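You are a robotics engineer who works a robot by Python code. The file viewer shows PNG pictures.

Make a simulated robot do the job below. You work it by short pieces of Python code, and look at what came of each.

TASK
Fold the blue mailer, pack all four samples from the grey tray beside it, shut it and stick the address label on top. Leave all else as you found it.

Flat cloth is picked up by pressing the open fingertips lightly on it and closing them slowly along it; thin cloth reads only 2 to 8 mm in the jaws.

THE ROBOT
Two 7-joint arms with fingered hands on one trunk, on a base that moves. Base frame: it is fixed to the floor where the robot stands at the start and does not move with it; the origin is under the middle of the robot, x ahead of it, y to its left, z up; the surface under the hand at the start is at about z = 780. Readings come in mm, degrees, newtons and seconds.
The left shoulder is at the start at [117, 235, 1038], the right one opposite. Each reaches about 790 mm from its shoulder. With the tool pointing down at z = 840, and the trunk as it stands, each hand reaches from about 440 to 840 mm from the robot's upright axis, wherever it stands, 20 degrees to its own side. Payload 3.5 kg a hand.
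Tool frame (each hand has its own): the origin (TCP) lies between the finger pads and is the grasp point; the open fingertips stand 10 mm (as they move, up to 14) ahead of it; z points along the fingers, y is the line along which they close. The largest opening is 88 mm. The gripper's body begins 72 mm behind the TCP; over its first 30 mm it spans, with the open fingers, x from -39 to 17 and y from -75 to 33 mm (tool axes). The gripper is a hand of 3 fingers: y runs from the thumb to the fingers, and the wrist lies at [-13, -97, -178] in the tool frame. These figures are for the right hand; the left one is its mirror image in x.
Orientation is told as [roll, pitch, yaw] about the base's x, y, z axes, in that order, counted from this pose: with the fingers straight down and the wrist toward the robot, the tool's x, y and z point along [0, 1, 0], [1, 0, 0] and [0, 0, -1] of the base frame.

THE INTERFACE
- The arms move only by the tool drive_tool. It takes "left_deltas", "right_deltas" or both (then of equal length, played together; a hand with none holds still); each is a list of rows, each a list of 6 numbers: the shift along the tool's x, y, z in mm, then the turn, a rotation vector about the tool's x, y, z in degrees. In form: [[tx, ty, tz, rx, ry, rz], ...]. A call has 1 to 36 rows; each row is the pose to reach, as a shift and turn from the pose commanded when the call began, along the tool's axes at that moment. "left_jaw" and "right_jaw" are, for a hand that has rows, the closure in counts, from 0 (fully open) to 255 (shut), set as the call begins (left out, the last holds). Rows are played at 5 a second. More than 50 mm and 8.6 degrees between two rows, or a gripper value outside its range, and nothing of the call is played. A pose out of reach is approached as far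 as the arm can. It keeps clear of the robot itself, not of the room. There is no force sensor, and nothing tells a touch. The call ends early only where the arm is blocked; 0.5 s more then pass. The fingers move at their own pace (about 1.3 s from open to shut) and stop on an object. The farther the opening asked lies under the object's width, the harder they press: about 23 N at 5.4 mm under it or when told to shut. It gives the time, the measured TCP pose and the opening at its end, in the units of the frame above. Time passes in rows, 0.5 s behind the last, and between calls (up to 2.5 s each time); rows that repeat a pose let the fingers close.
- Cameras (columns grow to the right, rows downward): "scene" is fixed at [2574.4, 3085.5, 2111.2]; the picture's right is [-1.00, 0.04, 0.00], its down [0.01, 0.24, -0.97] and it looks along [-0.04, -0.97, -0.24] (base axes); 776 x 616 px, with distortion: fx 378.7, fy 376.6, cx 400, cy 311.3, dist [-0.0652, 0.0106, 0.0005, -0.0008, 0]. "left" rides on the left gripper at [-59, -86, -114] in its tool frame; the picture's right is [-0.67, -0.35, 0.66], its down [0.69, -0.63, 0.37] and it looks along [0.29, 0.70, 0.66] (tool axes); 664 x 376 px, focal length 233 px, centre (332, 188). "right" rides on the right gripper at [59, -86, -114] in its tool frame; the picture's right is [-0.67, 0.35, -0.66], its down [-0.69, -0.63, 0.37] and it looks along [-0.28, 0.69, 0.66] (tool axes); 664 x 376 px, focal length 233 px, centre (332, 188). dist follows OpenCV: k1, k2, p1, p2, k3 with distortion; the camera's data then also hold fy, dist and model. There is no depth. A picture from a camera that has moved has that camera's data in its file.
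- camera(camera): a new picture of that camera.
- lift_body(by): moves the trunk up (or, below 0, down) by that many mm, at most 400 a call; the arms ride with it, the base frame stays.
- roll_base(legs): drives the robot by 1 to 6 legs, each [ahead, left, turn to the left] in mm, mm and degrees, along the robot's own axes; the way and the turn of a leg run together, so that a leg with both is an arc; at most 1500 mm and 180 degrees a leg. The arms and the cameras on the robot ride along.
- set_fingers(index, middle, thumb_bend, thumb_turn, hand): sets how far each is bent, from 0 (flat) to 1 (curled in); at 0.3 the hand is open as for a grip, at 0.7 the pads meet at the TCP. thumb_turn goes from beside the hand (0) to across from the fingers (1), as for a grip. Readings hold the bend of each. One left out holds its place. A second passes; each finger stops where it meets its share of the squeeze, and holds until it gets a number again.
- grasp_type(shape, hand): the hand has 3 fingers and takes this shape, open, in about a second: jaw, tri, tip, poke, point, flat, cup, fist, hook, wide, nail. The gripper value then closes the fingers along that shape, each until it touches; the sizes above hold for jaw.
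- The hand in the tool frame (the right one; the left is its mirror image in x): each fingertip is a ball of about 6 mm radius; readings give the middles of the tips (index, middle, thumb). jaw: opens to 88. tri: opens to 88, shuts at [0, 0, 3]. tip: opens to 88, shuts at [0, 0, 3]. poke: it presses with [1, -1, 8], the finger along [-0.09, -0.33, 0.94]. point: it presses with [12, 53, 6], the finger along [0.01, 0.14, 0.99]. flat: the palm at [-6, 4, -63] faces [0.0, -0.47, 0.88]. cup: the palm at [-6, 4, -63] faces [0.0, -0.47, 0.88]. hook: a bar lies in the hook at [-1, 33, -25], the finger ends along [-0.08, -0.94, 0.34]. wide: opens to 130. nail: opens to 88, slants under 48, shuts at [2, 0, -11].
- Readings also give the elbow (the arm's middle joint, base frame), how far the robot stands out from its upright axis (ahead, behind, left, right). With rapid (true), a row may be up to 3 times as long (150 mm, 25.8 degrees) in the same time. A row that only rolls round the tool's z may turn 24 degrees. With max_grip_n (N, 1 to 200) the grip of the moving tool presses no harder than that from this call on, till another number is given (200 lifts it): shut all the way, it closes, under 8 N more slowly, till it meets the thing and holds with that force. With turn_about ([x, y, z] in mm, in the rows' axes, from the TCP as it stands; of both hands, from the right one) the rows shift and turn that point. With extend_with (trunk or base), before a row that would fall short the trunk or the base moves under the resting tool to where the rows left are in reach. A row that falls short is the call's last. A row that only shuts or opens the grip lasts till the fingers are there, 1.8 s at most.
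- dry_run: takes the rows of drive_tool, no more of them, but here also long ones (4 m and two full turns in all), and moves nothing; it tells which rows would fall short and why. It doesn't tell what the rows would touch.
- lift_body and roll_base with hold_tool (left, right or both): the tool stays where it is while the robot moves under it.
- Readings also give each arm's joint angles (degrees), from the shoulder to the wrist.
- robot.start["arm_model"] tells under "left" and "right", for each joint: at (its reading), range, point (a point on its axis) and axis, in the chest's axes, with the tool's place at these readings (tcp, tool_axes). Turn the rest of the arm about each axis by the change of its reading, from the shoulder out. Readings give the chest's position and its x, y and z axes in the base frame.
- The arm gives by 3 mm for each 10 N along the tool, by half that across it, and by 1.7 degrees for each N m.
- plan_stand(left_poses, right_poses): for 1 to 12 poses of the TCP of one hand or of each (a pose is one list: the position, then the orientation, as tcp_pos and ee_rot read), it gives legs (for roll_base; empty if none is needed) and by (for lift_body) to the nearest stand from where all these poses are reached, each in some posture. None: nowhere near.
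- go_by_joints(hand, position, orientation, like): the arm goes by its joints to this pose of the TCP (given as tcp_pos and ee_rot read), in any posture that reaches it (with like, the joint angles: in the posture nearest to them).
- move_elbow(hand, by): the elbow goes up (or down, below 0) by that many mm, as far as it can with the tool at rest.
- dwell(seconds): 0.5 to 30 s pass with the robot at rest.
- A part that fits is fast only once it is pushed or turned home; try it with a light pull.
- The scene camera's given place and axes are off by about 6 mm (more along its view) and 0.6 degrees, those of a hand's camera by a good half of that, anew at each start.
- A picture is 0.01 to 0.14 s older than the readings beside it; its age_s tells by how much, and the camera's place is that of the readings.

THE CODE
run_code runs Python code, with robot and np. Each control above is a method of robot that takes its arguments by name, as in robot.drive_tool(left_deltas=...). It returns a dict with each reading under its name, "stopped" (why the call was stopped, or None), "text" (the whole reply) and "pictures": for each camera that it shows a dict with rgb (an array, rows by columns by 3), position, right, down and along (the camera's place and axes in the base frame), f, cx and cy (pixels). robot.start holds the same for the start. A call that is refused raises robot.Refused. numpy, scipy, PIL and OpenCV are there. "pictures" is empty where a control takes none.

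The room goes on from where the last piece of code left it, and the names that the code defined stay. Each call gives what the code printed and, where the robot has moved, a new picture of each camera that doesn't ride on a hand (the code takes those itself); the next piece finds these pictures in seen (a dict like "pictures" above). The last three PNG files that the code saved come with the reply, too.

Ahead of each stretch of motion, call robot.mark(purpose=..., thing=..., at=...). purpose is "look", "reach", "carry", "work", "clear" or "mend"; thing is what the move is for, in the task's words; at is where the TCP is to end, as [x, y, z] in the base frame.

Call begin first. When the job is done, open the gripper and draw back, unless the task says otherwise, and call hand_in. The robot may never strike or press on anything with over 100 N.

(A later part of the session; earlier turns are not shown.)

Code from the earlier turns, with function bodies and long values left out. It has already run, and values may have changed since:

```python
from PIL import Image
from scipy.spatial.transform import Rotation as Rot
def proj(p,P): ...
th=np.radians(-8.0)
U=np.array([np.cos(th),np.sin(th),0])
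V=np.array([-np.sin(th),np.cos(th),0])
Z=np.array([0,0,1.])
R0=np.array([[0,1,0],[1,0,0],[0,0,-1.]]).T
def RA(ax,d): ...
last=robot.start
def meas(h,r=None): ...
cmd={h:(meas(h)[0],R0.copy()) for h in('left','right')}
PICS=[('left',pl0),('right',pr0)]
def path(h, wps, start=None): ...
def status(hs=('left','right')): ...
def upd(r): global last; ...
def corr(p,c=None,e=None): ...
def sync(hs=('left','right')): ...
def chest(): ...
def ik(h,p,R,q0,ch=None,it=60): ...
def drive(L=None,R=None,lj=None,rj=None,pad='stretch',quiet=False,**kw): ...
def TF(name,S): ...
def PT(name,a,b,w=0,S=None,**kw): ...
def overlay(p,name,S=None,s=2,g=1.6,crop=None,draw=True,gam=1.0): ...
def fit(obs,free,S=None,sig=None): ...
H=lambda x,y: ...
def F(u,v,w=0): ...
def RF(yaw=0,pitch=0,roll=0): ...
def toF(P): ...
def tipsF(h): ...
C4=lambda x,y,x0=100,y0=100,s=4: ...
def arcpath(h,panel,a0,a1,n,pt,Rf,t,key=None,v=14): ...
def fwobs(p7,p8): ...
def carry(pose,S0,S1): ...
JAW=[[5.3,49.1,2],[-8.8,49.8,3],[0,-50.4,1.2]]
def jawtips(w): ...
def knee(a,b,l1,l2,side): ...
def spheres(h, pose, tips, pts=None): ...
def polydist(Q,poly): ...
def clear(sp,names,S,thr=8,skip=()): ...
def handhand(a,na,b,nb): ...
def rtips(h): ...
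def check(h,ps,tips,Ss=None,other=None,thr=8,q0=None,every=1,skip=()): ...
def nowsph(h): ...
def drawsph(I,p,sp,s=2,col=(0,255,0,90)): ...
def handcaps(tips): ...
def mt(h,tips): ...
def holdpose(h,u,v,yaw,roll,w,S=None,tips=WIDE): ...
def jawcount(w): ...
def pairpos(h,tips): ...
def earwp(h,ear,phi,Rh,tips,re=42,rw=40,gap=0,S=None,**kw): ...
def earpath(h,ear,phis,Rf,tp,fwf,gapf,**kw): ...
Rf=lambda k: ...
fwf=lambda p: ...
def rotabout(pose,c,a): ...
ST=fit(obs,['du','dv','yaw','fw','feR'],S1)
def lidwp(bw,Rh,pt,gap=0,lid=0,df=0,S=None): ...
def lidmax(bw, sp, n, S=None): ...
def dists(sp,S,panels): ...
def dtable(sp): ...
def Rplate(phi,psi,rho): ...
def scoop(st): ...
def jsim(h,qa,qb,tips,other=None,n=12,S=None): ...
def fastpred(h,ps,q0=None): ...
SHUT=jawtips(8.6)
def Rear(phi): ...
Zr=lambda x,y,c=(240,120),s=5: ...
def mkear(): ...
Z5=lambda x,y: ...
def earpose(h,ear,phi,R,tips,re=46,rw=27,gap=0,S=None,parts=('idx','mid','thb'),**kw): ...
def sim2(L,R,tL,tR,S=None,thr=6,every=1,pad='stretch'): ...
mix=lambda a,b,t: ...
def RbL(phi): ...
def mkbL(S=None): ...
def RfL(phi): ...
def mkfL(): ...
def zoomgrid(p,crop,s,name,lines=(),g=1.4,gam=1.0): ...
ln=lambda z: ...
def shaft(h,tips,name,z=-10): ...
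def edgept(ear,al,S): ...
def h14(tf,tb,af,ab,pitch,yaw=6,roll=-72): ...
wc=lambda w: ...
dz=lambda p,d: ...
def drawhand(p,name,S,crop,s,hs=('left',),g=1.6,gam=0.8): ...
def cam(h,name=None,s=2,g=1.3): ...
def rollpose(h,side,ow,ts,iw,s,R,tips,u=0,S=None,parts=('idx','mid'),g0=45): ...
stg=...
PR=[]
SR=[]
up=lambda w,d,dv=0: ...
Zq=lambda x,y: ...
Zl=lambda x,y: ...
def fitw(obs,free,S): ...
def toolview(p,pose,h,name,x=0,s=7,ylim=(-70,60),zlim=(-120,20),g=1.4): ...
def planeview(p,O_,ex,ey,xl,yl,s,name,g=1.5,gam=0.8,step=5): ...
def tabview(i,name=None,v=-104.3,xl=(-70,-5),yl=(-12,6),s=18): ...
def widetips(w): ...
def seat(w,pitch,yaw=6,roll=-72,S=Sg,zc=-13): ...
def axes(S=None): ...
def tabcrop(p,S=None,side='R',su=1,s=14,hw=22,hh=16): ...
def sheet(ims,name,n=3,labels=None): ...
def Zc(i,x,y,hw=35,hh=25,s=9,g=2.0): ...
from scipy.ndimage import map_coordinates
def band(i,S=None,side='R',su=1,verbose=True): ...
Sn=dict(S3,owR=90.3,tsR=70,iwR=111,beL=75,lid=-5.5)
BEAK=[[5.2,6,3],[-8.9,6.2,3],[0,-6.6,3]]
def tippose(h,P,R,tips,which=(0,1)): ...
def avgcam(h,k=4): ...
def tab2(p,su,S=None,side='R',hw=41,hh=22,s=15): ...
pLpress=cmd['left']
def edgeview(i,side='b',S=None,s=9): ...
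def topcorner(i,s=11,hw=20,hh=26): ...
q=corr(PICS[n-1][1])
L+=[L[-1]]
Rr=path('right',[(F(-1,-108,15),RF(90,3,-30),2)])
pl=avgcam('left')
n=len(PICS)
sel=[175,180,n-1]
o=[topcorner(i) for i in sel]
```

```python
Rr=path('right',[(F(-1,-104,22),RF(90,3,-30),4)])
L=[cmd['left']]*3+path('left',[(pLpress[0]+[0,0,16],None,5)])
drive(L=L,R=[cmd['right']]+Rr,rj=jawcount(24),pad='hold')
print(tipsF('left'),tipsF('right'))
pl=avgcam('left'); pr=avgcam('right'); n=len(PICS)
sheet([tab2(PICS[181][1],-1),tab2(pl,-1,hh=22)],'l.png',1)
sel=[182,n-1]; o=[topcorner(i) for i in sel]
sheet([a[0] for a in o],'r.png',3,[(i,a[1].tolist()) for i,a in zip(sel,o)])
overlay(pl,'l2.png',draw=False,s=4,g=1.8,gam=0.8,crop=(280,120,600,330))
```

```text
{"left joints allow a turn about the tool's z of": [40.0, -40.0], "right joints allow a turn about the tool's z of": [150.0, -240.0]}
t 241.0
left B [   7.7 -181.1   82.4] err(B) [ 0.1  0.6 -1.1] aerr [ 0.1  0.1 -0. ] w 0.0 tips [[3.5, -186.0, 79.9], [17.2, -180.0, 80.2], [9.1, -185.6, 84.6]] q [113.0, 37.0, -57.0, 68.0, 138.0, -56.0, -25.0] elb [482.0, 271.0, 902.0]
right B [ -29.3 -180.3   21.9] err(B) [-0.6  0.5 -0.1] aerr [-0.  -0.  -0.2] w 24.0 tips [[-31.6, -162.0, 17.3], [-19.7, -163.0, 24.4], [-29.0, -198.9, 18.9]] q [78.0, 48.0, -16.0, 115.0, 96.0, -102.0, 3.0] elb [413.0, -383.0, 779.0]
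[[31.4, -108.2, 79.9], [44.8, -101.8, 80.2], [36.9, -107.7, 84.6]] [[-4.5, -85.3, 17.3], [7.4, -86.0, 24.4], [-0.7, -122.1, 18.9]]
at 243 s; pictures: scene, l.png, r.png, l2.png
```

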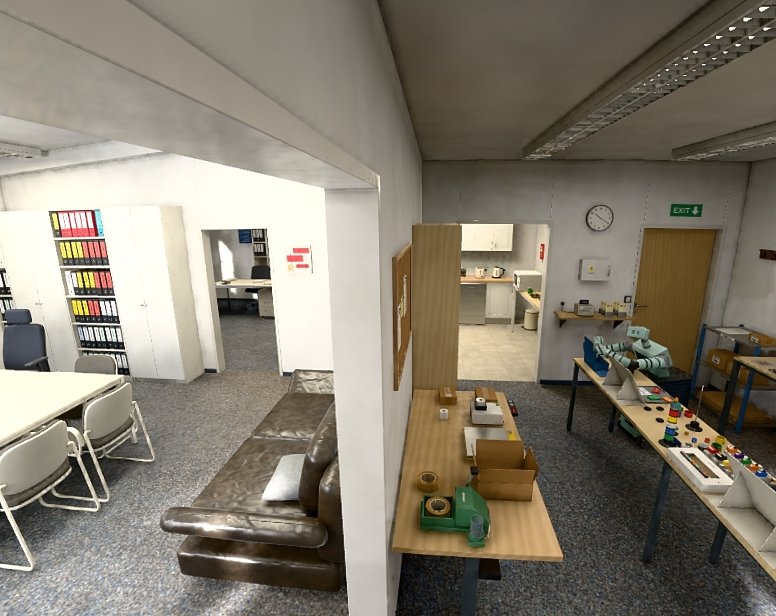

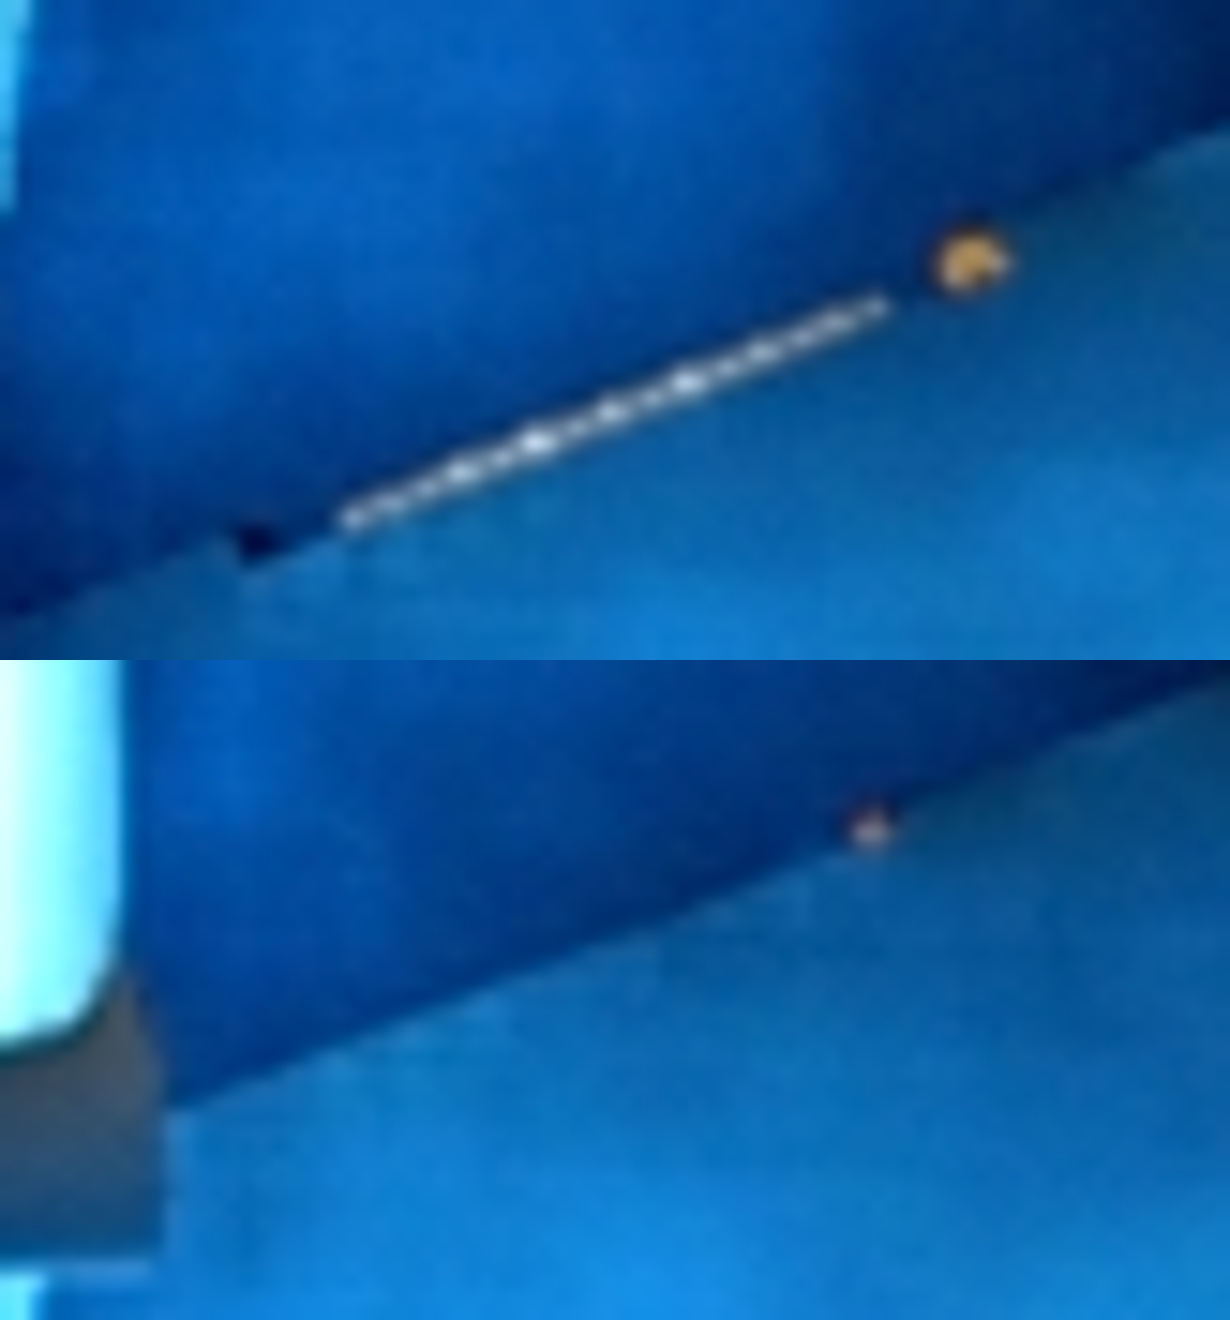

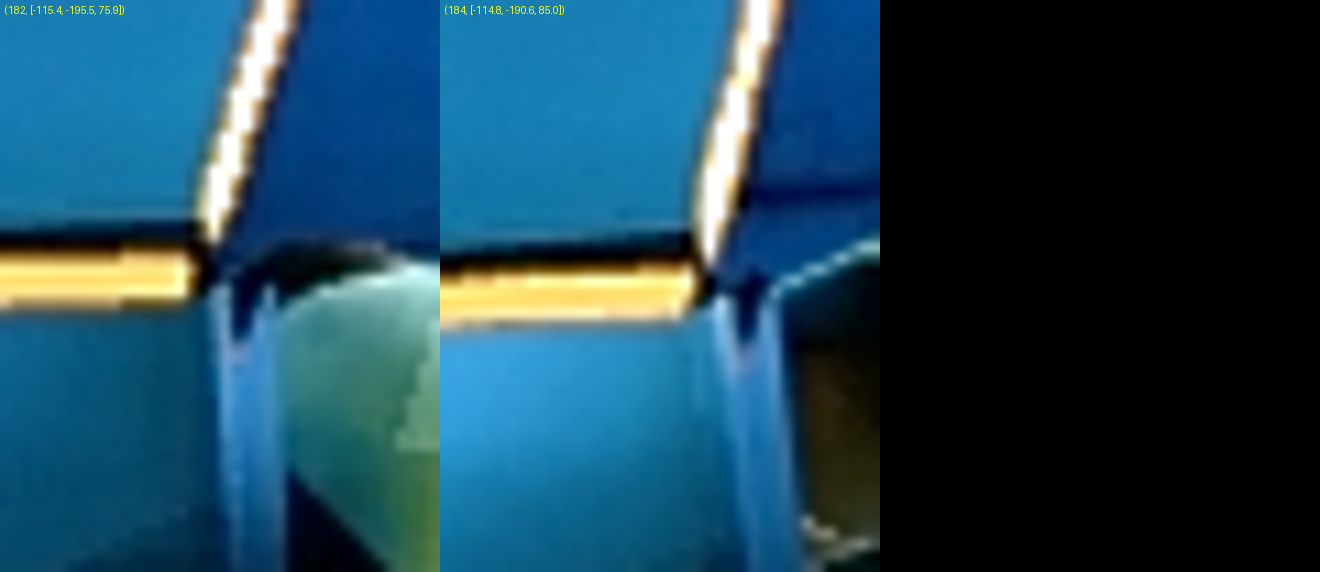

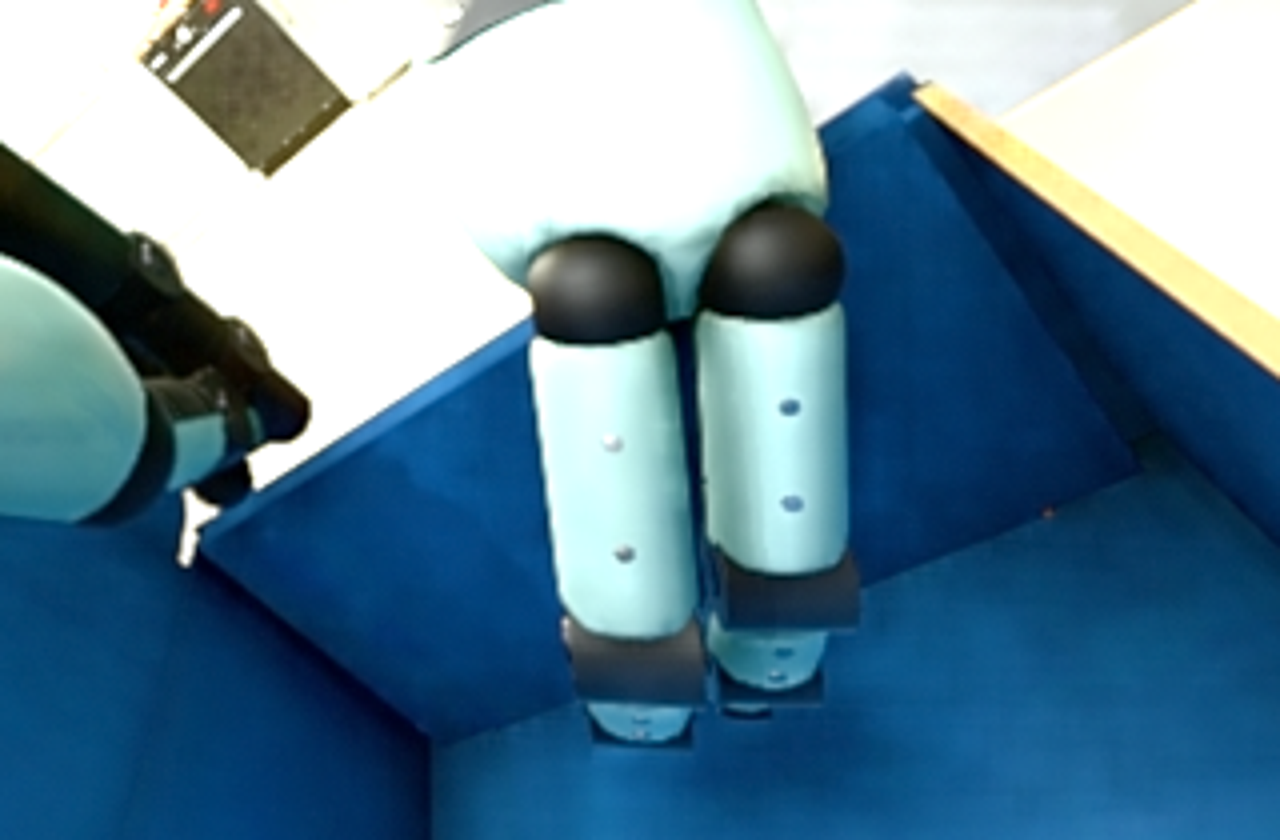

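```python
def ypr(R,S=None):
    # inverse of RF
    M=RA(Z,np.degrees(th)+(S or ST)['yaw']).T@R@R0.T; a=Rot.from_matrix(M).as_euler('ZYX',degrees=True); return np.array([a[0],-a[1],a[2]]).round(1)
for s in stg: print(s[:4],ypr(s[4]),s[5:])
for p,S in zip(PR,SR): print(toF(p[0]),ypr(p[1]),[round(S[k]) for k in('owR','tsR','iwR')])
Sx=dict(Sn,owR=90,tsR=90,iwR=90,fw=90,bw=90)
overlay(pl,'l.png',S=Sx,s=2,g=1.8,gam=0.8); overlay(pr,'r.png',S=Sx,s=2,g=1.6,gam=0.8)
```

```text
(0, 0, 0, 54) [21.  40.3 63.9] (42,)
(10, 2, 1, 53) [28.4 44.6 60.1] (42,)
(22, 5, 3, 51) [43.  48.9 49. ] (42,)
(38, 13, 11, 48) [65.9 49.5 28.8] (42,)
(55, 22, 19, 44) [89.1 44.   2. ] (42,)
(72, 27, 23, 40) [91.1 38.   0. ] (42,)
(89, 27, 23, 37) [91.1 34.  -0. ] (42,)
(90, 37, 34, 35) [91.1 31.  -0. ] (42,)
(90, 46, 44, 34) [91.1 28.   0. ] (42,)
(90, 57, 55, 34) [91.1 18.   0. ] (39,)
(90, 68, 64, 34) [91.1  9.   0. ] (33,)
(90, 81, 69, 34) [91.1  4.   0. ] (26,)
(90, 88, 77, 34) [91.1  2.   0. ] (18,)
(90, 90, 90, 34) [91.1 -0.   0. ] (9,)
[ -16.8 -250.9  -43.3] [21.  40.3 63.9] [0, 0, 0]
[ -14.5 -253.8  -12.6] [28.4 44.6 60.1] [10, 2, 1]
[ -10.8 -248.1   21. ] [43.  48.9 49. ] [22, 5, 3]
[  -5.8 -218.7   66.1] [65.9 49.5 28.8] [38, 13, 11]
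[  -0.4 -177.5   89. ] [89.1 44.   2. ] [55, 22, 19]
[  -0.5 -141.3   93.8] [91.1 38.   0. ] [72, 27, 23]
[  -1.  -112.3   90.4] [91.1 34.  -0. ] [89, 27, 23]
[  -1.2 -103.    79.4] [91.1 31.  -0. ] [90, 37, 34]
[ -1.3 -99.5  69.1] [91.1 28.   0. ] [90, 46, 44]
[ -1.3 -98.4  59.8] [91.1 18.   0. ] [90, 57, 55]
[ -1.3 -99.5  51.9] [91.1  9.   0. ] [90, 68, 64]
[  -1.2 -102.5   44.3] [91.1  4.   0. ] [90, 81, 69]
[  -1.2 -105.8   39.2] [91.1  2.   0. ] [90, 88, 77]
[  -1.1 -109.9   36.4] [91.1 -0.   0. ] [90, 90, 90]
at 243 s; pictures: l.png, r.png
```

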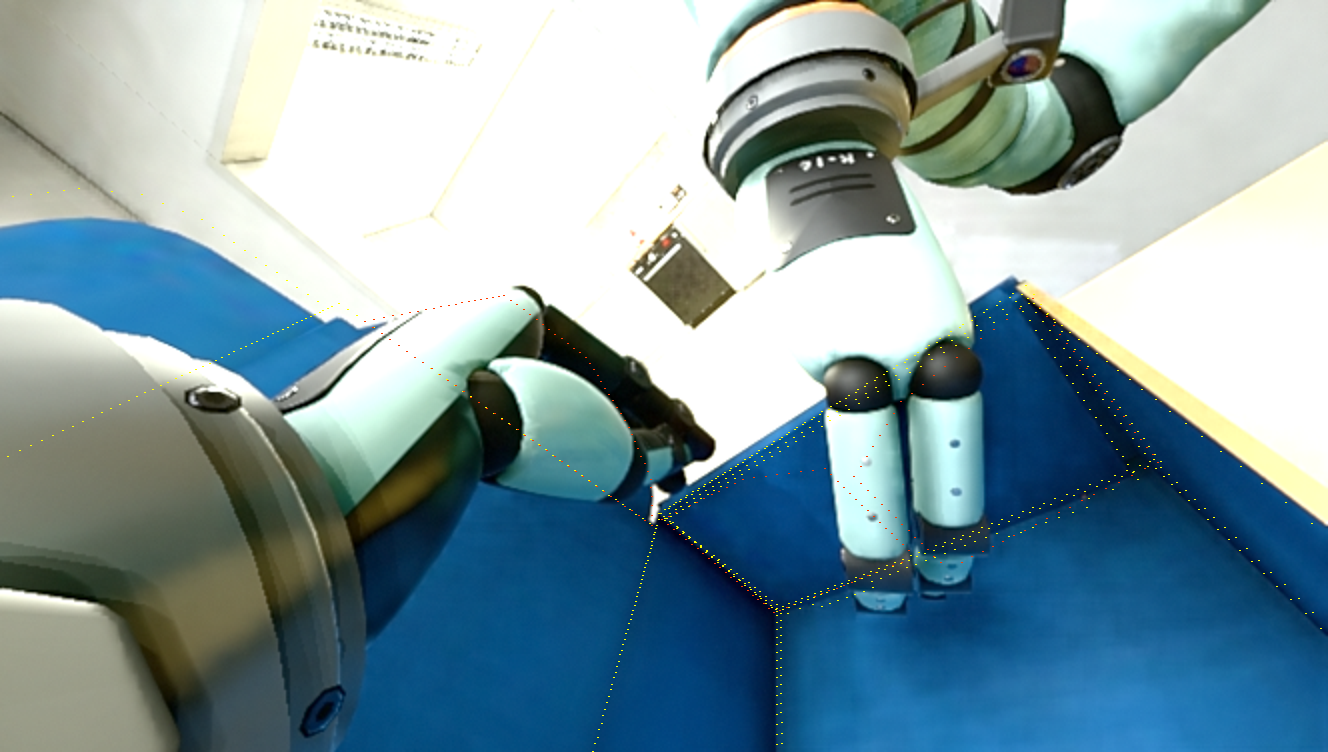

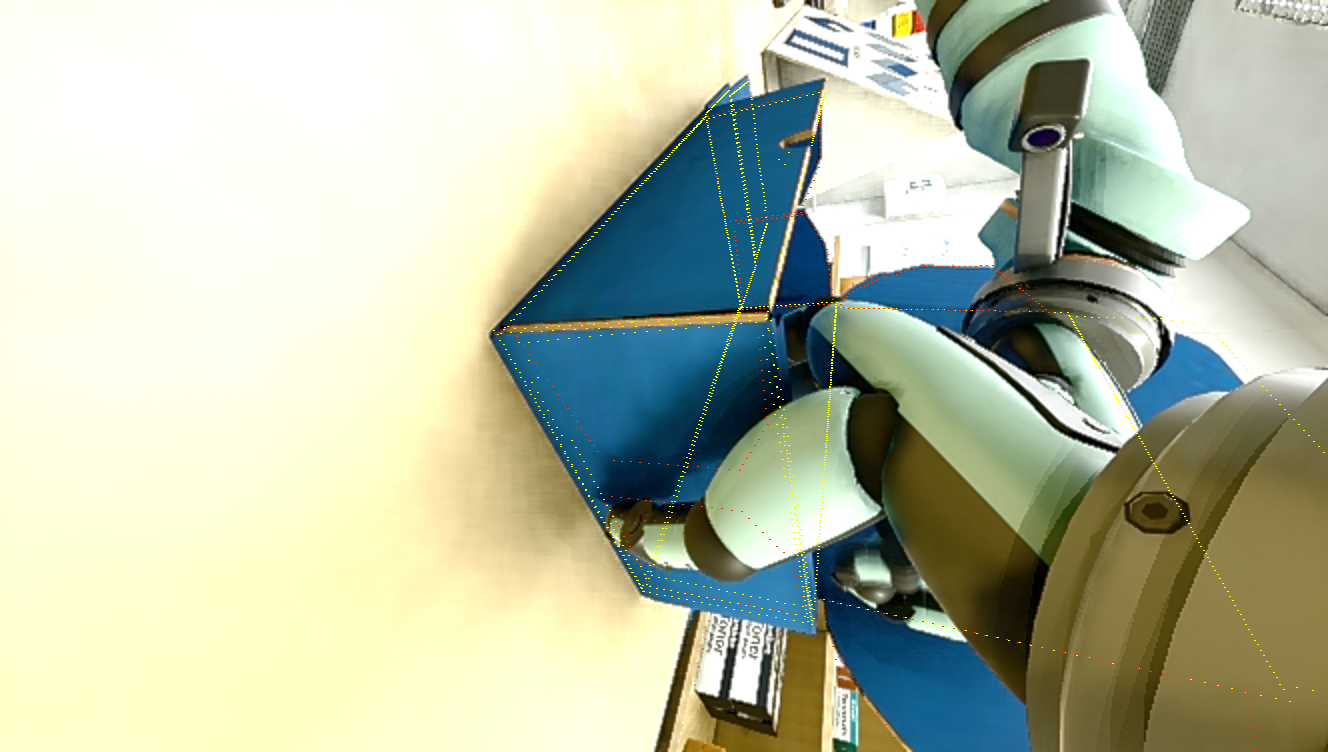

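```python
ST.update(Sx); ST.update(lid=-9,beL=80,feL=96,feR=90,beR=90); Uf,Vf=axes()
_clear0=clear
TRAYP=[(395,445),(675,425),(690,740),(410,760)]
def clear(sp,names,S,thr=8,skip=()):
    res=_clear0(sp,names,S,thr,skip)
    d=np.hypot(polydist(sp[:,:2],TRAYP),np.maximum(sp[:,2]-812,0))-sp[:,3]
    for n in set(names):
        m=d[names==n].min()
        if m<thr: res[n+'-TRAY']=round(float(m),1)
    return res
def tilted(S,a,dv=0,du=0):
    # rotate about right bottom edge, left end up
    S2=dict(S); e=PT('floor',0,-112.5,-2,S=S)+Vf*dv+Uf*du
    S2['rx']=a; cur=PT('floor',0,-112.5,-2,S=S2); d=e-cur
    S2['du']+=d@U; S2['dv']+=d@V; S2['dw']+=d[2]; return S2
def leftstages(S):
    out=[]
    for ow,ts,iw,s,ypr_,op in [(22,5,3,50,(0,14,-62),10),(30,9,7,49,(-8,18,-56),12),(38,13,11,48,(-20,22,-48),18),(47,17,15,46,(-35,27,-36),24),(55,22,19,44,(-50,30,-24),30),(64,25,21,42,(-63,32,-12),36),(72,27,23,40,(-74,32,-3),42),(81,27,23,38,(-82,32,3),42),(89,27,23,37,(-87,31,8),42),(90,37,34,35,(-90,29,13),42),(90,46,44,34,(-90,25,18),42),(90,57,55,36,(-90,18,23),39),(90,68,64,40,(-90,11,27),33),(90,76,74,44,(-90,6,30),25)]:
        tp=jawtips(op); P,Ss,g=rollpose('left','L',ow,ts,iw,s,RF(*ypr_),tp,S=S); out.append((P,Ss,tp,op))
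    return out
for dv in (0,-45):
    Sb=tilted(ST,0,dv); LS=leftstages(Sb); print('--- shift',dv)
    q=np.array([100,79,-70,105,140,-10,30.])
    for P,Ss,tp,op in LS:
        q,e,pts=ik('left',*P,q); sp,nm=spheres('left',P,tp,pts)
        print((TF('floor',Sb)[0].T@(P[0]-TF('floor',Sb)[1])).round(),q.round(),round(e),'elb',pts[3].round(),{k:v for k,v in clear(sp,nm,Ss,15).items() if not k.startswith(('idx-iwL','mid-iwL'))})
```

```text
--- shift 0
[-11. 234.  38.] [ 67.  82. -34.  92. 159. -38.   4.] 0 elb [318. 501. 862.] {'thb-iwL': 12.2, 'flange-CARD': 11.9, 'palm-CARD': 3.5, 'fore-TRAY': 3.6, 'wrist-TRAY': 12.5}
[-12. 223.  62.] [ 73.  81. -35.  90. 157. -46.   4.] 0 elb [332. 493. 870.] {'thb-iwL': 12.7}
[-14. 209.  80.] [ 79.  78. -35.  85. 158. -59.   2.] 0 elb [353. 479. 872.] {}
[-14. 191.  92.] [ 85.  73. -34.  82. 157. -69.  -4.] 0 elb [376. 462. 873.] {'upper-TRAY': 12.2, 'elbow-TRAY': 6.2}
[-13. 172.  98.] [ 89.  69. -34.  79. 156. -77. -12.] 0 elb [396. 443. 873.] {'upper-TRAY': 9.1, 'elbow-TRAY': 3.1, 'fore-TRAY': 13.1}
[-11. 155.  99.] [ 91.  65. -33.  78. 155. -80. -20.] 0 elb [408. 430. 870.] {'upper-TRAY': 7.4, 'elbow-TRAY': 1.4, 'fore-TRAY': 11.4}
[ -8. 141.  97.] [ 92.  62. -32.  77. 154. -84. -26.] 0 elb [419. 416. 867.] {'upper-TRAY': 9.1, 'elbow-TRAY': 3.1, 'fore-TRAY': 13.1}
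[ -5. 125.  95.] [ 93.  59. -32.  75. 154. -87. -31.] 0 elb [428. 403. 863.] {'upper-TRAY': 12.7, 'elbow-TRAY': 6.7}
[ -3. 112.  92.] [ 93.  57. -32.  76. 152. -86. -34.] 0 elb [432. 395. 860.] {'elbow-TRAY': 9.2}
[ -2. 102.  81.] [ 92.  57. -31.  79. 148. -84. -38.] 0 elb [431. 395. 853.] {'thb-beL': 9.7, 'thb-owL': 6.2, 'thb-tsL': 6.3, 'thb-iwL': 10.9, 'upper-TRAY': 10.8, 'elbow-TRAY': 4.8, 'fore-TRAY': 14.8}
[-3. 98. 71.] [ 91.  58. -31.  85. 140. -78. -38.] 0 elb [426. 403. 851.] {'thb-feL': 13.7, 'thb-beL': 2.7, 'thb-owL': 3.3, 'thb-tsL': 6.9, 'thb-iwL': 12.9, 'elbow-TABLE': 13.1, 'upper-TRAY': 4.0, 'elbow-TRAY': -2.0, 'fore-TRAY': 8.0}
[-3. 94. 60.] [ 91.  59. -34.  91. 131. -75. -37.] 0 elb [424. 407. 856.] {'thb-feL': 8.4, 'thb-beL': -0.5, 'thb-owL': -0.8, 'thb-tsL': 10.5, 'upper-TRAY': 4.8, 'elbow-TRAY': -1.2, 'fore-TRAY': 8.8}
[-3. 92. 47.] [ 92.  60. -37.  95. 123. -74. -35.] 0 elb [423. 408. 861.] {'thb-feL': 4.6, 'thb-beL': 1.2, 'thb-owL': -4.6, 'thb-tsL': 4.9, 'thb-iwL': 8.7, 'upper-TRAY': 7.8, 'elbow-TRAY': 1.8, 'fore-TRAY': 11.8}
[-3. 94. 35.] [ 92.  61. -38.  98. 117. -73. -34.] 0 elb [422. 411. 861.] {'thb-feL': 3.5, 'thb-beL': 1.8, 'thb-owL': -5.8, 'thb-tsL': -1.8, 'thb-iwL': 2.0, 'upper-TRAY': 7.0, 'elbow-TRAY': 1.0, 'fore-TRAY': 11.0}
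--- shift -45
[-11. 234.  38.] [ 72.  82. -40.  99. 151. -29.   8.] 0 elb [328. 495. 868.] {'thb-iwL': 12.2, 'fore-TRAY': 7.4}
[-12. 223.  62.] [ 77.  81. -41.  96. 151. -37.   8.] 0 elb [341. 488. 875.] {'thb-iwL': 12.7}
[-14. 209.  80.] [ 83.  77. -40.  91. 152. -50.   5.] 0 elb [362. 474. 876.] {'elbow-TRAY': 14.7}
[-14. 191.  92.] [ 88.  72. -39.  87. 152. -60.  -2.] 0 elb [384. 455. 876.] {'upper-TRAY': 13.1, 'elbow-TRAY': 7.1}
[-13. 172.  98.] [ 91.  67. -38.  84. 151. -69. -10.] 0 elb [404. 434. 875.] {'upper-TRAY': 12.2, 'elbow-TRAY': 6.2}
[-11. 155.  99.] [ 93.  63. -37.  83. 150. -72. -18.] 0 elb [417. 419. 872.] {'upper-TRAY': 12.5, 'elbow-TRAY': 6.5}
[ -8. 141.  97.] [ 94.  60. -36.  81. 150. -76. -25.] 0 elb [427. 404. 868.] {'elbow-TRAY': 10.3}
[ -5. 125.  95.] [ 95.  57. -35.  79. 150. -79. -30.] 0 elb [437. 390. 865.] {}
[ -3. 112.  92.] [ 96.  55. -35.  80. 147. -79. -33.] 0 elb [441. 381. 862.] {}
[ -2. 102.  81.] [ 95.  54. -36.  82. 143. -76. -36.] 0 elb [441. 379. 857.] {'thb-beL': 9.7, 'thb-owL': 6.2, 'thb-tsL': 6.3, 'thb-iwL': 10.9}
[-3. 98. 71.] [ 94.  55. -37.  88. 135. -72. -36.] 0 elb [437. 386. 857.] {'thb-feL': 13.7, 'thb-beL': 2.7, 'thb-owL': 3.3, 'thb-tsL': 6.9, 'thb-iwL': 12.9, 'elbow-TRAY': 13.4}
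[-3. 94. 60.] [ 96.  57. -40.  93. 126. -69. -33.] 0 elb [437. 389. 865.] {'thb-feL': 8.4, 'thb-beL': -0.5, 'thb-owL': -0.8, 'thb-tsL': 10.5}
[-3. 92. 47.] [ 97.  57. -43.  96. 118. -68. -30.] 0 elb [438. 389. 872.] {'thb-feL': 4.6, 'thb-beL': 1.2, 'thb-owL': -4.6, 'thb-tsL': 4.9, 'thb-iwL': 8.7}
[-3. 94. 35.] [ 98.  58. -46.  99. 112. -68. -29.] 0 elb [437. 390. 874.] {'thb-feL': 3.5, 'thb-beL': 1.8, 'thb-owL': -5.8, 'thb-tsL': -1.8, 'thb-iwL': 2.0}
at 243 s; pictures: none, as the robot has not moved
```

```python
def chest_at(by):
    t=by/108.; c0=np.array(last['chest position']); c1=np.array(robot.start['chest position'])
    a0=np.degrees(np.arcsin(0.4864)); a1=np.degrees(np.arcsin(0.2851))
    return (c0+(c1-c0)*t, RA([0,1,0],a0+(a1-a0)*t))
print(chest()[1].round(2),chest_at(0)[1].round(2))
for by in (60,100):
  ch=chest_at(by)
  for dv in (0,-40):
    Sb=tilted(ST,0,dv); LS=leftstages(Sb); print('--- by',by,'shift',dv)
    q=np.array([100,79,-70,105,140,-10,30.])
    for k,(P,Ss,tp,op) in enumerate(LS):
        q,e,pts=ik('left',*P,q,ch); sp,nm=spheres('left',P,tp,pts)
        if k%3==0 or k==13: print(q.round(),round(e),'elb',pts[3].round(),{k:v for k,v in clear(sp,nm,Ss,25).items() if k.split('-')[1] in('TRAY','CARD','DISP','TABLE') and k[:3] not in('thb','idx','mid')})
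    q=np.array(last['right_joint angles'],float)
    for nme,P,tp in (('now',cmd['right'],SHUT),('hold',holdpose('right',-3,-8,84,0,-8,S=Sb,tips=JAW),JAW),('press',tippose('right',PT('floor',38,104.8,76,S=Sb),RF(74,31,3),BEAK),BEAK)):
        q,e,pts=ik('right',*P,q,ch); sp,nm=spheres('right',P,tp,pts)
        print('  R',nme,q.round(),round(e),'elb',pts[3].round(),{k:v for k,v in clear(sp,nm,Sb,15).items() if k[:3] not in('thb','idx','mid')})
```

```text
[[ 0.87  0.    0.49]
 [ 0.    1.   -0.  ]
 [-0.49  0.    0.87]] [[ 0.87  0.    0.49]
 [ 0.    1.    0.  ]
 [-0.49  0.    0.87]]
--- by 60 shift 0
[ 60.  67. -35.  79. 156. -44.  -3.] 0 elb [309. 471. 882.] {'flange-CARD': 11.9, 'palm-CARD': 3.5, 'fore-TRAY': 12.4, 'wrist-TRAY': 12.5}
[ 75.  62. -35.  70. 155. -71. -14.] 0 elb [360. 436. 911.] {}
[ 82.  52. -33.  66. 152. -86. -37.] 0 elb [394. 391. 911.] {'wrist-CARD': 24.7}
[ 82.  47. -32.  68. 145. -85. -49.] 0 elb [403. 371. 898.] {}
[ 79.  52. -38.  86. 118. -70. -47.] 0 elb [391. 391. 897.] {}
[ 79.  52. -40.  89. 112. -68. -46.] 0 elb [389. 393. 897.] {}
  R now [ 63.  38. -17. 106.  84. -92. -14.] 0 elb [ 360. -364.  804.] {'palm-fw': 10.4, 'palm-feR': 9.6, 'palm-owR': 7.4, 'palm-tsR': 4.5, 'palm-iwR': 4.5}
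  R hold [  81.   26.  -26.   74.   99. -100.    1.] 0 elb [ 418. -275.  852.] {}
  R press [ 83.  14. -14.  66.  87. -71. -12.] 0 elb [ 416. -214.  845.] {'elbow-TABLE': 14.2}
--- by 60 shift -40
[ 61.  67. -39.  85. 150. -35.  -1.] 0 elb [314. 468. 883.] {'flange-CARD': 20.0, 'fore-TRAY': 18.6}
[ 76.  61. -38.  76. 150. -64. -12.] 0 elb [365. 431. 910.] {}
[ 83.  50. -36.  70. 148. -79. -36.] 0 elb [400. 382. 909.] {}
[ 83.  45. -35.  71. 142. -79. -48.] 0 elb [409. 358. 897.] {}
[ 83.  49. -43.  88. 114. -65. -43.] 0 elb [403. 374. 904.] {}
[ 83.  50. -45.  90. 107. -64. -41.] 0 elb [402. 376. 904.] {}
  R now [ 63.  38. -17. 106.  84. -92. -14.] 0 elb [ 360. -364.  804.] {'palm-fw': 10.4}
  R hold [  78.   31.  -25.   79.  103. -102.    1.] 0 elb [ 409. -306.  846.] {}
  R press [ 79.  17. -12.  72.  90. -75. -11.] 0 elb [ 410. -241.  831.] {}
--- by 100 shift 0
[ 56.  56. -34.  65. 155. -50.  -9.] 0 elb [305. 439. 901.] {'flange-CARD': 11.9, 'palm-CARD': 3.5, 'fore-TRAY': 12.8, 'wrist-TRAY': 12.5}
[ 71.  53. -35.  59. 154. -75. -21.] 0 elb [352. 408. 939.] {}
[ 77.  44. -33.  54. 151. -89. -45.] 0 elb [381. 364. 946.] {'wrist-CARD': 24.7}
[ 77.  40. -33.  56. 145. -87. -58.] 0 elb [386. 345. 935.] {}
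[ 73.  45. -39.  77. 117. -68. -56.] 0 elb [370. 371. 926.] {}
[ 72.  45. -41.  80. 110. -65. -55.] 0 elb [368. 375. 924.] {}
  R now [ 55.  33. -18.  98.  78. -85. -24.] 0 elb [ 326. -350.  835.] {'palm-fw': 10.4, 'palm-feR': 9.6, 'palm-owR': 7.4, 'palm-tsR': 4.5, 'palm-iwR': 4.5}
  R hold [ 75.  20. -25.  63.  93. -94. -11.] 0 elb [ 389. -255.  890.] {}
  R press [ 78.   9. -13.  53.  88. -66. -27.] 0 elb [ 390. -200.  896.] {}
--- by 100 shift -40
[ 56.  55. -37.  72. 150. -42.  -7.] 0 elb [306. 437. 898.] {'flange-CARD': 20.0}
[ 70.  52. -37.  65. 149. -68. -19.] 0 elb [353. 404. 935.] {}
[ 77.  43. -35.  59. 147. -82. -43.] 0 elb [384. 356. 941.] {}
[ 77.  38. -35.  60. 141. -81. -56.] 0 elb [390. 332. 931.] {}
[ 75.  42. -43.  79. 113. -64. -52.] 0 elb [380. 355. 928.] {}
[ 75.  43. -45.  81. 106. -62. -51.] 0 elb [378. 358. 928.] {}
  R now [ 55.  33. -18.  98.  78. -85. -24.] 0 elb [ 326. -350.  835.] {'palm-fw': 10.4}
  R hold [ 71.  25. -24.  69.  97. -97. -11.] 0 elb [ 381. -286.  882.] {}
  R press [ 74.  13. -11.  61.  91. -70. -24.] 0 elb [ 384. -228.  879.] {}
at 243 s; pictures: none, as the robot has not moved
```

```python
robot.mark(purpose='clear',thing='blue mailer: left hand off the latched right wall',at=(cmd['left'][0]+[0,0,80]).round().tolist())
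cR=cmd['right']
r=robot.lift_body(by=80,hold_tool='right'); upd(r); print(r['stopped'], r['text'][:300])
sync(); status(); print(toF(meas('right')[0]),toF(cR[0]),ypr(meas('right')[1]),toF(meas('left')[0]),ypr(meas('left')[1]),last['chest position'])
```

```text
None clock: 244.7
left_tcp_pos: [667.1, -113.9, 942.3]
left_ee_rot: [-2.9, -30.9, -83.9]
left_grip_width: 0.0
left_shape: wide
left_bend: [0.73, 0.74, 0.7, 1.0]
left_fingertips: [[-4.9, -3.4, 1.1], [8.4, -4.6, 0.1], [1.7, 7.5, -2.2]]
left_joint angles: [96.8, 16.9, -26.3, 47.6, 119.9, -78.7, -27.1]
left_
left B [   8.4 -181.5  160.3] err(B) [0. 0. 0.] aerr [0. 0. 0.] w 0.0 tips [[3.0, -180.3, 157.8], [15.7, -175.9, 157.5], [11.5, -186.2, 166.0]] q [97.0, 17.0, -26.0, 48.0, 120.0, -79.0, -27.0] elb [429.0, 200.0, 958.0]
right B [ -29.1 -179.2   21.1] err(B) [0. 0. 0.] aerr [0. 0. 0.] w 24.0 tips [[-31.5, -160.9, 16.6], [-19.6, -161.9, 23.6], [-28.8, -197.8, 18.1]] q [59.0, 36.0, -19.0, 104.0, 80.0, -88.0, -18.0] elb [341.0, -365.0, 820.0]
[  -2.2 -101.7   21.1] [  -1.7 -103.4   22. ] [ 89.1   3.  -29.8] [  35.4 -103.4  160.3] [-75.   30.9  -2.9] [75.4, -0.2, 1004.9]
at 245 s; pictures: scene
```

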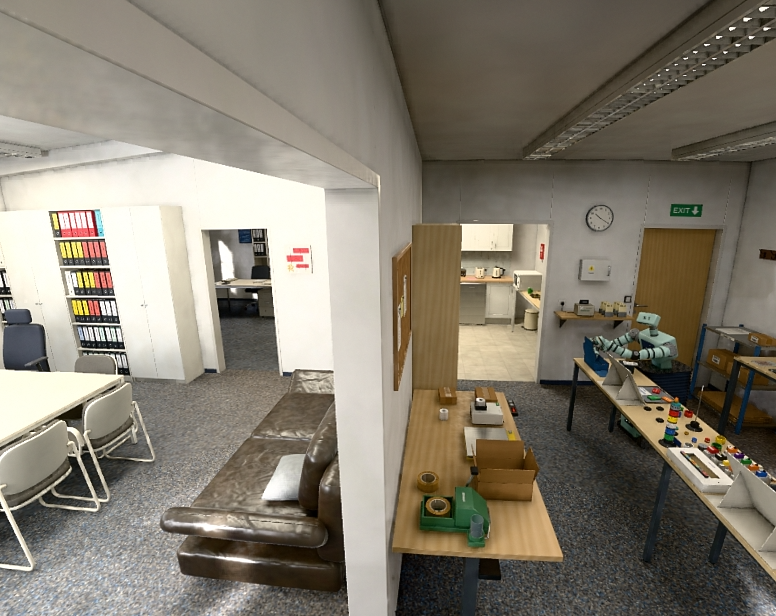

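```python
def ride(pose,S0,S1):
    R0_,t0=TF('floor',S0); R1,t1=TF('floor',S1); M=R1@R0_.T
    return (t1+M@(pose[0]-t0),M@pose[1])
Sb=tilted(ST,0,-40); St=tilted(ST,14,-40)
def Fb(u,v,w=0): return PT('floor',u,v,w,S=Sb)
def toFb(P,S=None): R,t=TF('floor',S or Sb); return (R.T@(np.array(P)-t)).round(1)
print('flap tip',toFb(PT('iwL',0,256,0,S=St)))
pin=(F(-1,-108,25),RF(90,3,-30))
Rr1=path('right',[(pin[0],pin[1],3)])
Sts=[tilted(ST,14*t,-40*t) for t in np.linspace(0,1,9)[1:]]
Rr2=[ride(pin,ST,tilted(ST,15.5*t,-40*t)) for t in np.linspace(0,1,9)[1:]]
Rw=RF(2,14,-62)
L1=path('left',[(F(5,30,175),RF(-40,24,-30),40)])
L2=path('left',[(Fb(-12,235,150),RF(-2,15,-60),40),(Fb(-14,278,105),Rw,35),(Fb(-14,282,46),Rw,25)],start=L1[-1])
print(len(L1),len(L2))
q=check('left',L1,widetips(10),ST,thr=25)
check('left',L2,widetips(10),St,thr=25,q0=q)
check('right',Rr2,SHUT,Sts,thr=3,every=3)
```

```text
flap tip [ -0.  244.6  89.1]
5 11
0 [93, 21, -27, 54, 120, -77, -19]  ez 947 {} 
1 [90, 26, -27, 60, 120, -76, -11]  ez 939 {} 
2 [88, 30, -27, 65, 120, -75, -3]  ez 934 {} 
3 [86, 35, -27, 70, 120, -75, 5]  ez 932 {} 
4 [84, 39, -27, 73, 121, -74, 12]  ez 932 {} 
0 [80, 43, -25, 76, 121, -71, 15]  ez 920 {} 
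1 [75, 46, -23, 79, 122, -68, 18]  ez 911 {} 
2 [71, 49, -21, 81, 122, -66, 21]  ez 903 {} 
3 [67, 51, -19, 82, 123, -63, 24]  ez 896 {} 
4 [63, 54, -17, 83, 124, -60, 27]  ez 891 {} 
5 [60, 56, -15, 84, 125, -58, 30]  ez 888 {} 
6 [56, 56, -13, 82, 126, -57, 26]  ez 876 {} 
7 [53, 55, -10, 80, 128, -58, 22]  ez 865 {'palm-CARD': 19.5} 
8 [52, 53, -10, 78, 128, -58, 20]  ez 855 {'palm-CARD': 13.5, 'fore-TRAY': 15.5} 
9 [51, 51, -10, 77, 128, -58, 17]  ez 846 {'elbow-TABLE': 23.6, 'mid-CARD': 24.1, 'palm-CARD': 7.5, 'fore-TRAY': 5.6} 
10 [50, 50, -9, 75, 129, -59, 14]  ez 837 {'upper-TABLE': 23.3, 'elbow-TABLE': 17.3, 'fore-TABLE': 16.0, 'flange-CARD': 21.5, 'mid-CARD': 22.8, 'palm-CARD': 1.5, 'fore-TRAY': -3.7, 'wrist-TRAY': 17.9} 
0 [57, 37, -16, 103, 83, -86, -21]  ez 819 {'thb-beR': 3.0, 'thb-owR': -0.2, 'idx-iwR': 0.4, 'mid-iwR': 0.1} 
3 [52, 38, -12, 104, 86, -81, -27]  ez 807 {'thb-owR': 0.1, 'idx-iwR': 0.2, 'mid-iwR': -0.2} 
6 [48, 38, -7, 104, 90, -78, -33]  ez 796 {'mid-beR': 3.0, 'thb-owR': 0.3, 'idx-iwR': -0.1, 'mid-iwR': -0.5} 
7 [47, 38, -5, 104, 92, -76, -35]  ez 792 {'mid-beR': 2.9, 'thb-owR': 0.4, 'idx-iwR': -0.1, 'mid-iwR': -0.6}
at 245 s; pictures: none, as the robot has not moved
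```

```python
robot.mark(purpose='reach',thing='blue mailer: right wall (right hand), left side flap (left hand)',at=Fb(-45,270,56).round().tolist())
drive(L=L1,R=Rr1,lj=wc(10),rj=255,pad='hold')
r=robot.move_elbow(hand='left',by=40); upd(r); status(['left'])
Rw=RF(5,14,-62)
L2=path('left',[(Fb(-25,225,160),RF(0,15,-60),40),(Fb(-45,268,115),Rw,35),(Fb(-45,270,57),Rw,25)])
check('left',L2,widetips(10),St,thr=25)
pl=cam('left'); overlay(pl,'l.png',s=2,g=1.6,gam=0.8)
```

```text
{"left joints allow a turn about the tool's z of": [50.0, -140.0], "right joints allow a turn about the tool's z of": [120.0, -230.0]}
t 247.1
left B [-20.6 -48.8 179. ] err(B) [-0.8 -1.2  4. ] aerr [0.2 0.1 0.5] w 5.7 tips [[-25.2, -49.6, 180.9], [-15.5, -41.2, 176.5], [-14.8, -50.0, 185.0]] q [83.0, 38.0, -24.0, 74.0, 118.0, -76.0, 15.0] elb [407.0, 331.0, 929.0]
right B [ -28.6 -186.6   26.7] err(B) [-0.6 -1.1  1.7] aerr [0.1 0.1 0.4] w 3.5 tips [[-32.3, -178.5, 21.4], [-19.9, -178.4, 28.2], [-27.3, -194.7, 24.3]] q [59.0, 38.0, -18.0, 104.0, 83.0, -88.0, -19.0] elb [340.0, -369.0, 826.0]
left B [-18.5 -50.  178.1] err(B) [ 1.2 -2.4  3.1] aerr [0.2 0.1 0.1] w 5.7 tips [[-23.2, -50.7, 180.0], [-13.4, -42.4, 175.6], [-13.7, -50.3, 183.3]] q [89.0, 46.0, -40.0, 75.0, 129.0, -64.0, 8.0] elb [408.0, 354.0, 967.0]
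0 [84, 50, -38, 77, 130, -60, 9]  ez 952 {} 
1 [80, 54, -37, 81, 130, -56, 13]  ez 946 {} 
2 [76, 58, -35, 84, 130, -52, 16]  ez 941 {} 
3 [72, 62, -34, 87, 131, -48, 19]  ez 938 {} 
4 [68, 66, -32, 89, 132, -44, 22]  ez 938 {} 
5 [64, 69, -31, 91, 133, -40, 25]  ez 939 {} 
6 [57, 70, -27, 92, 134, -38, 21]  ez 928 {} 
7 [50, 71, -24, 93, 136, -37, 17]  ez 916 {} 
8 [49, 69, -23, 92, 136, -37, 15]  ez 904 {'thb-iwL': 16.6, 'idx-iwL': 16.2, 'mid-iwL': 18.6} 
9 [47, 67, -23, 91, 137, -37, 12]  ez 891 {'thb-iwL': 21.2, 'idx-iwL': 13.7, 'mid-iwL': 24.9} 
10 [45, 64, -22, 89, 137, -38, 9]  ez 878 {'fore-TRAY': 22.3}
at 248 s; pictures: scene, l.png
```

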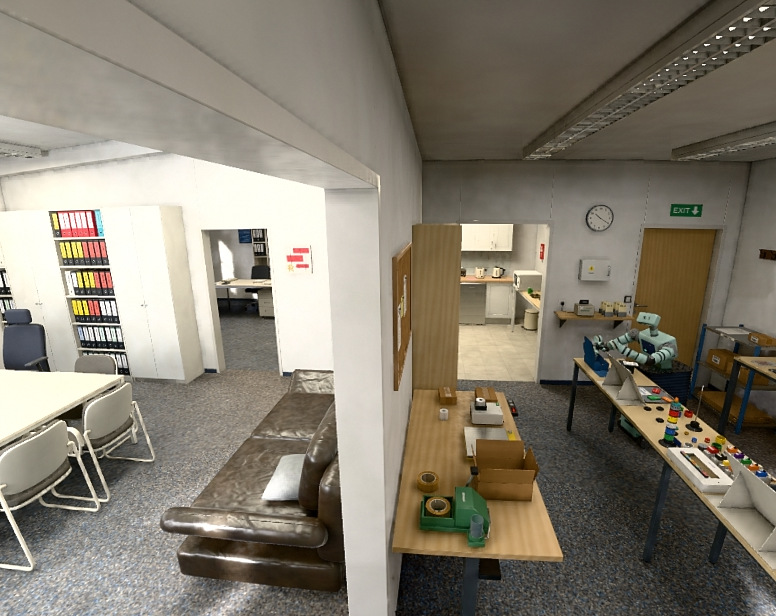

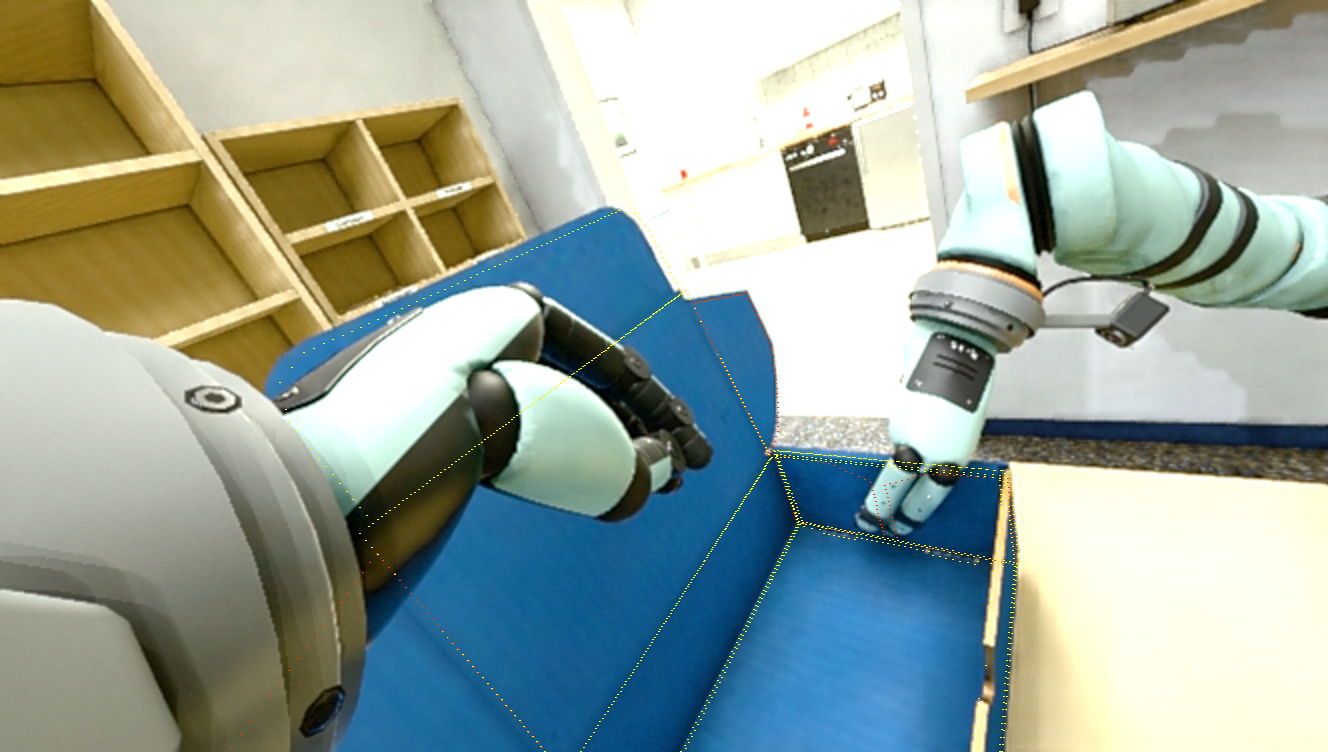

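```python
cmd['left']=(meas('left')[0]-np.array([0.3,-0.5,0]),cmd['left'][1])
cmd['right']=(cmd['right'][0]+Uf*0.5-Vf*1.7+np.array([0,0,0.9]),cmd['right'][1])
pl=avgcam('left'); pr=avgcam('right'); n=len(PICS)
sheet([tab2(pl,-1,S=ST,hw=30,hh=14,s=20),tab2(pl,1,S=ST,hw=30,hh=14,s=20)],'l.png',1)
sel=[182,184,n-1]; o=[topcorner(i) for i in sel]
sheet([a[0] for a in o],'r.png',3,[(i,a[1].tolist()) for i,a in zip(sel,o)]); print(tipsF('right'))
```

```text
[[-5.4, -101.1, 21.4], [6.9, -100.8, 28.2], [-0.2, -117.2, 24.3]]
at 248 s; pictures: l.png, r.png
```

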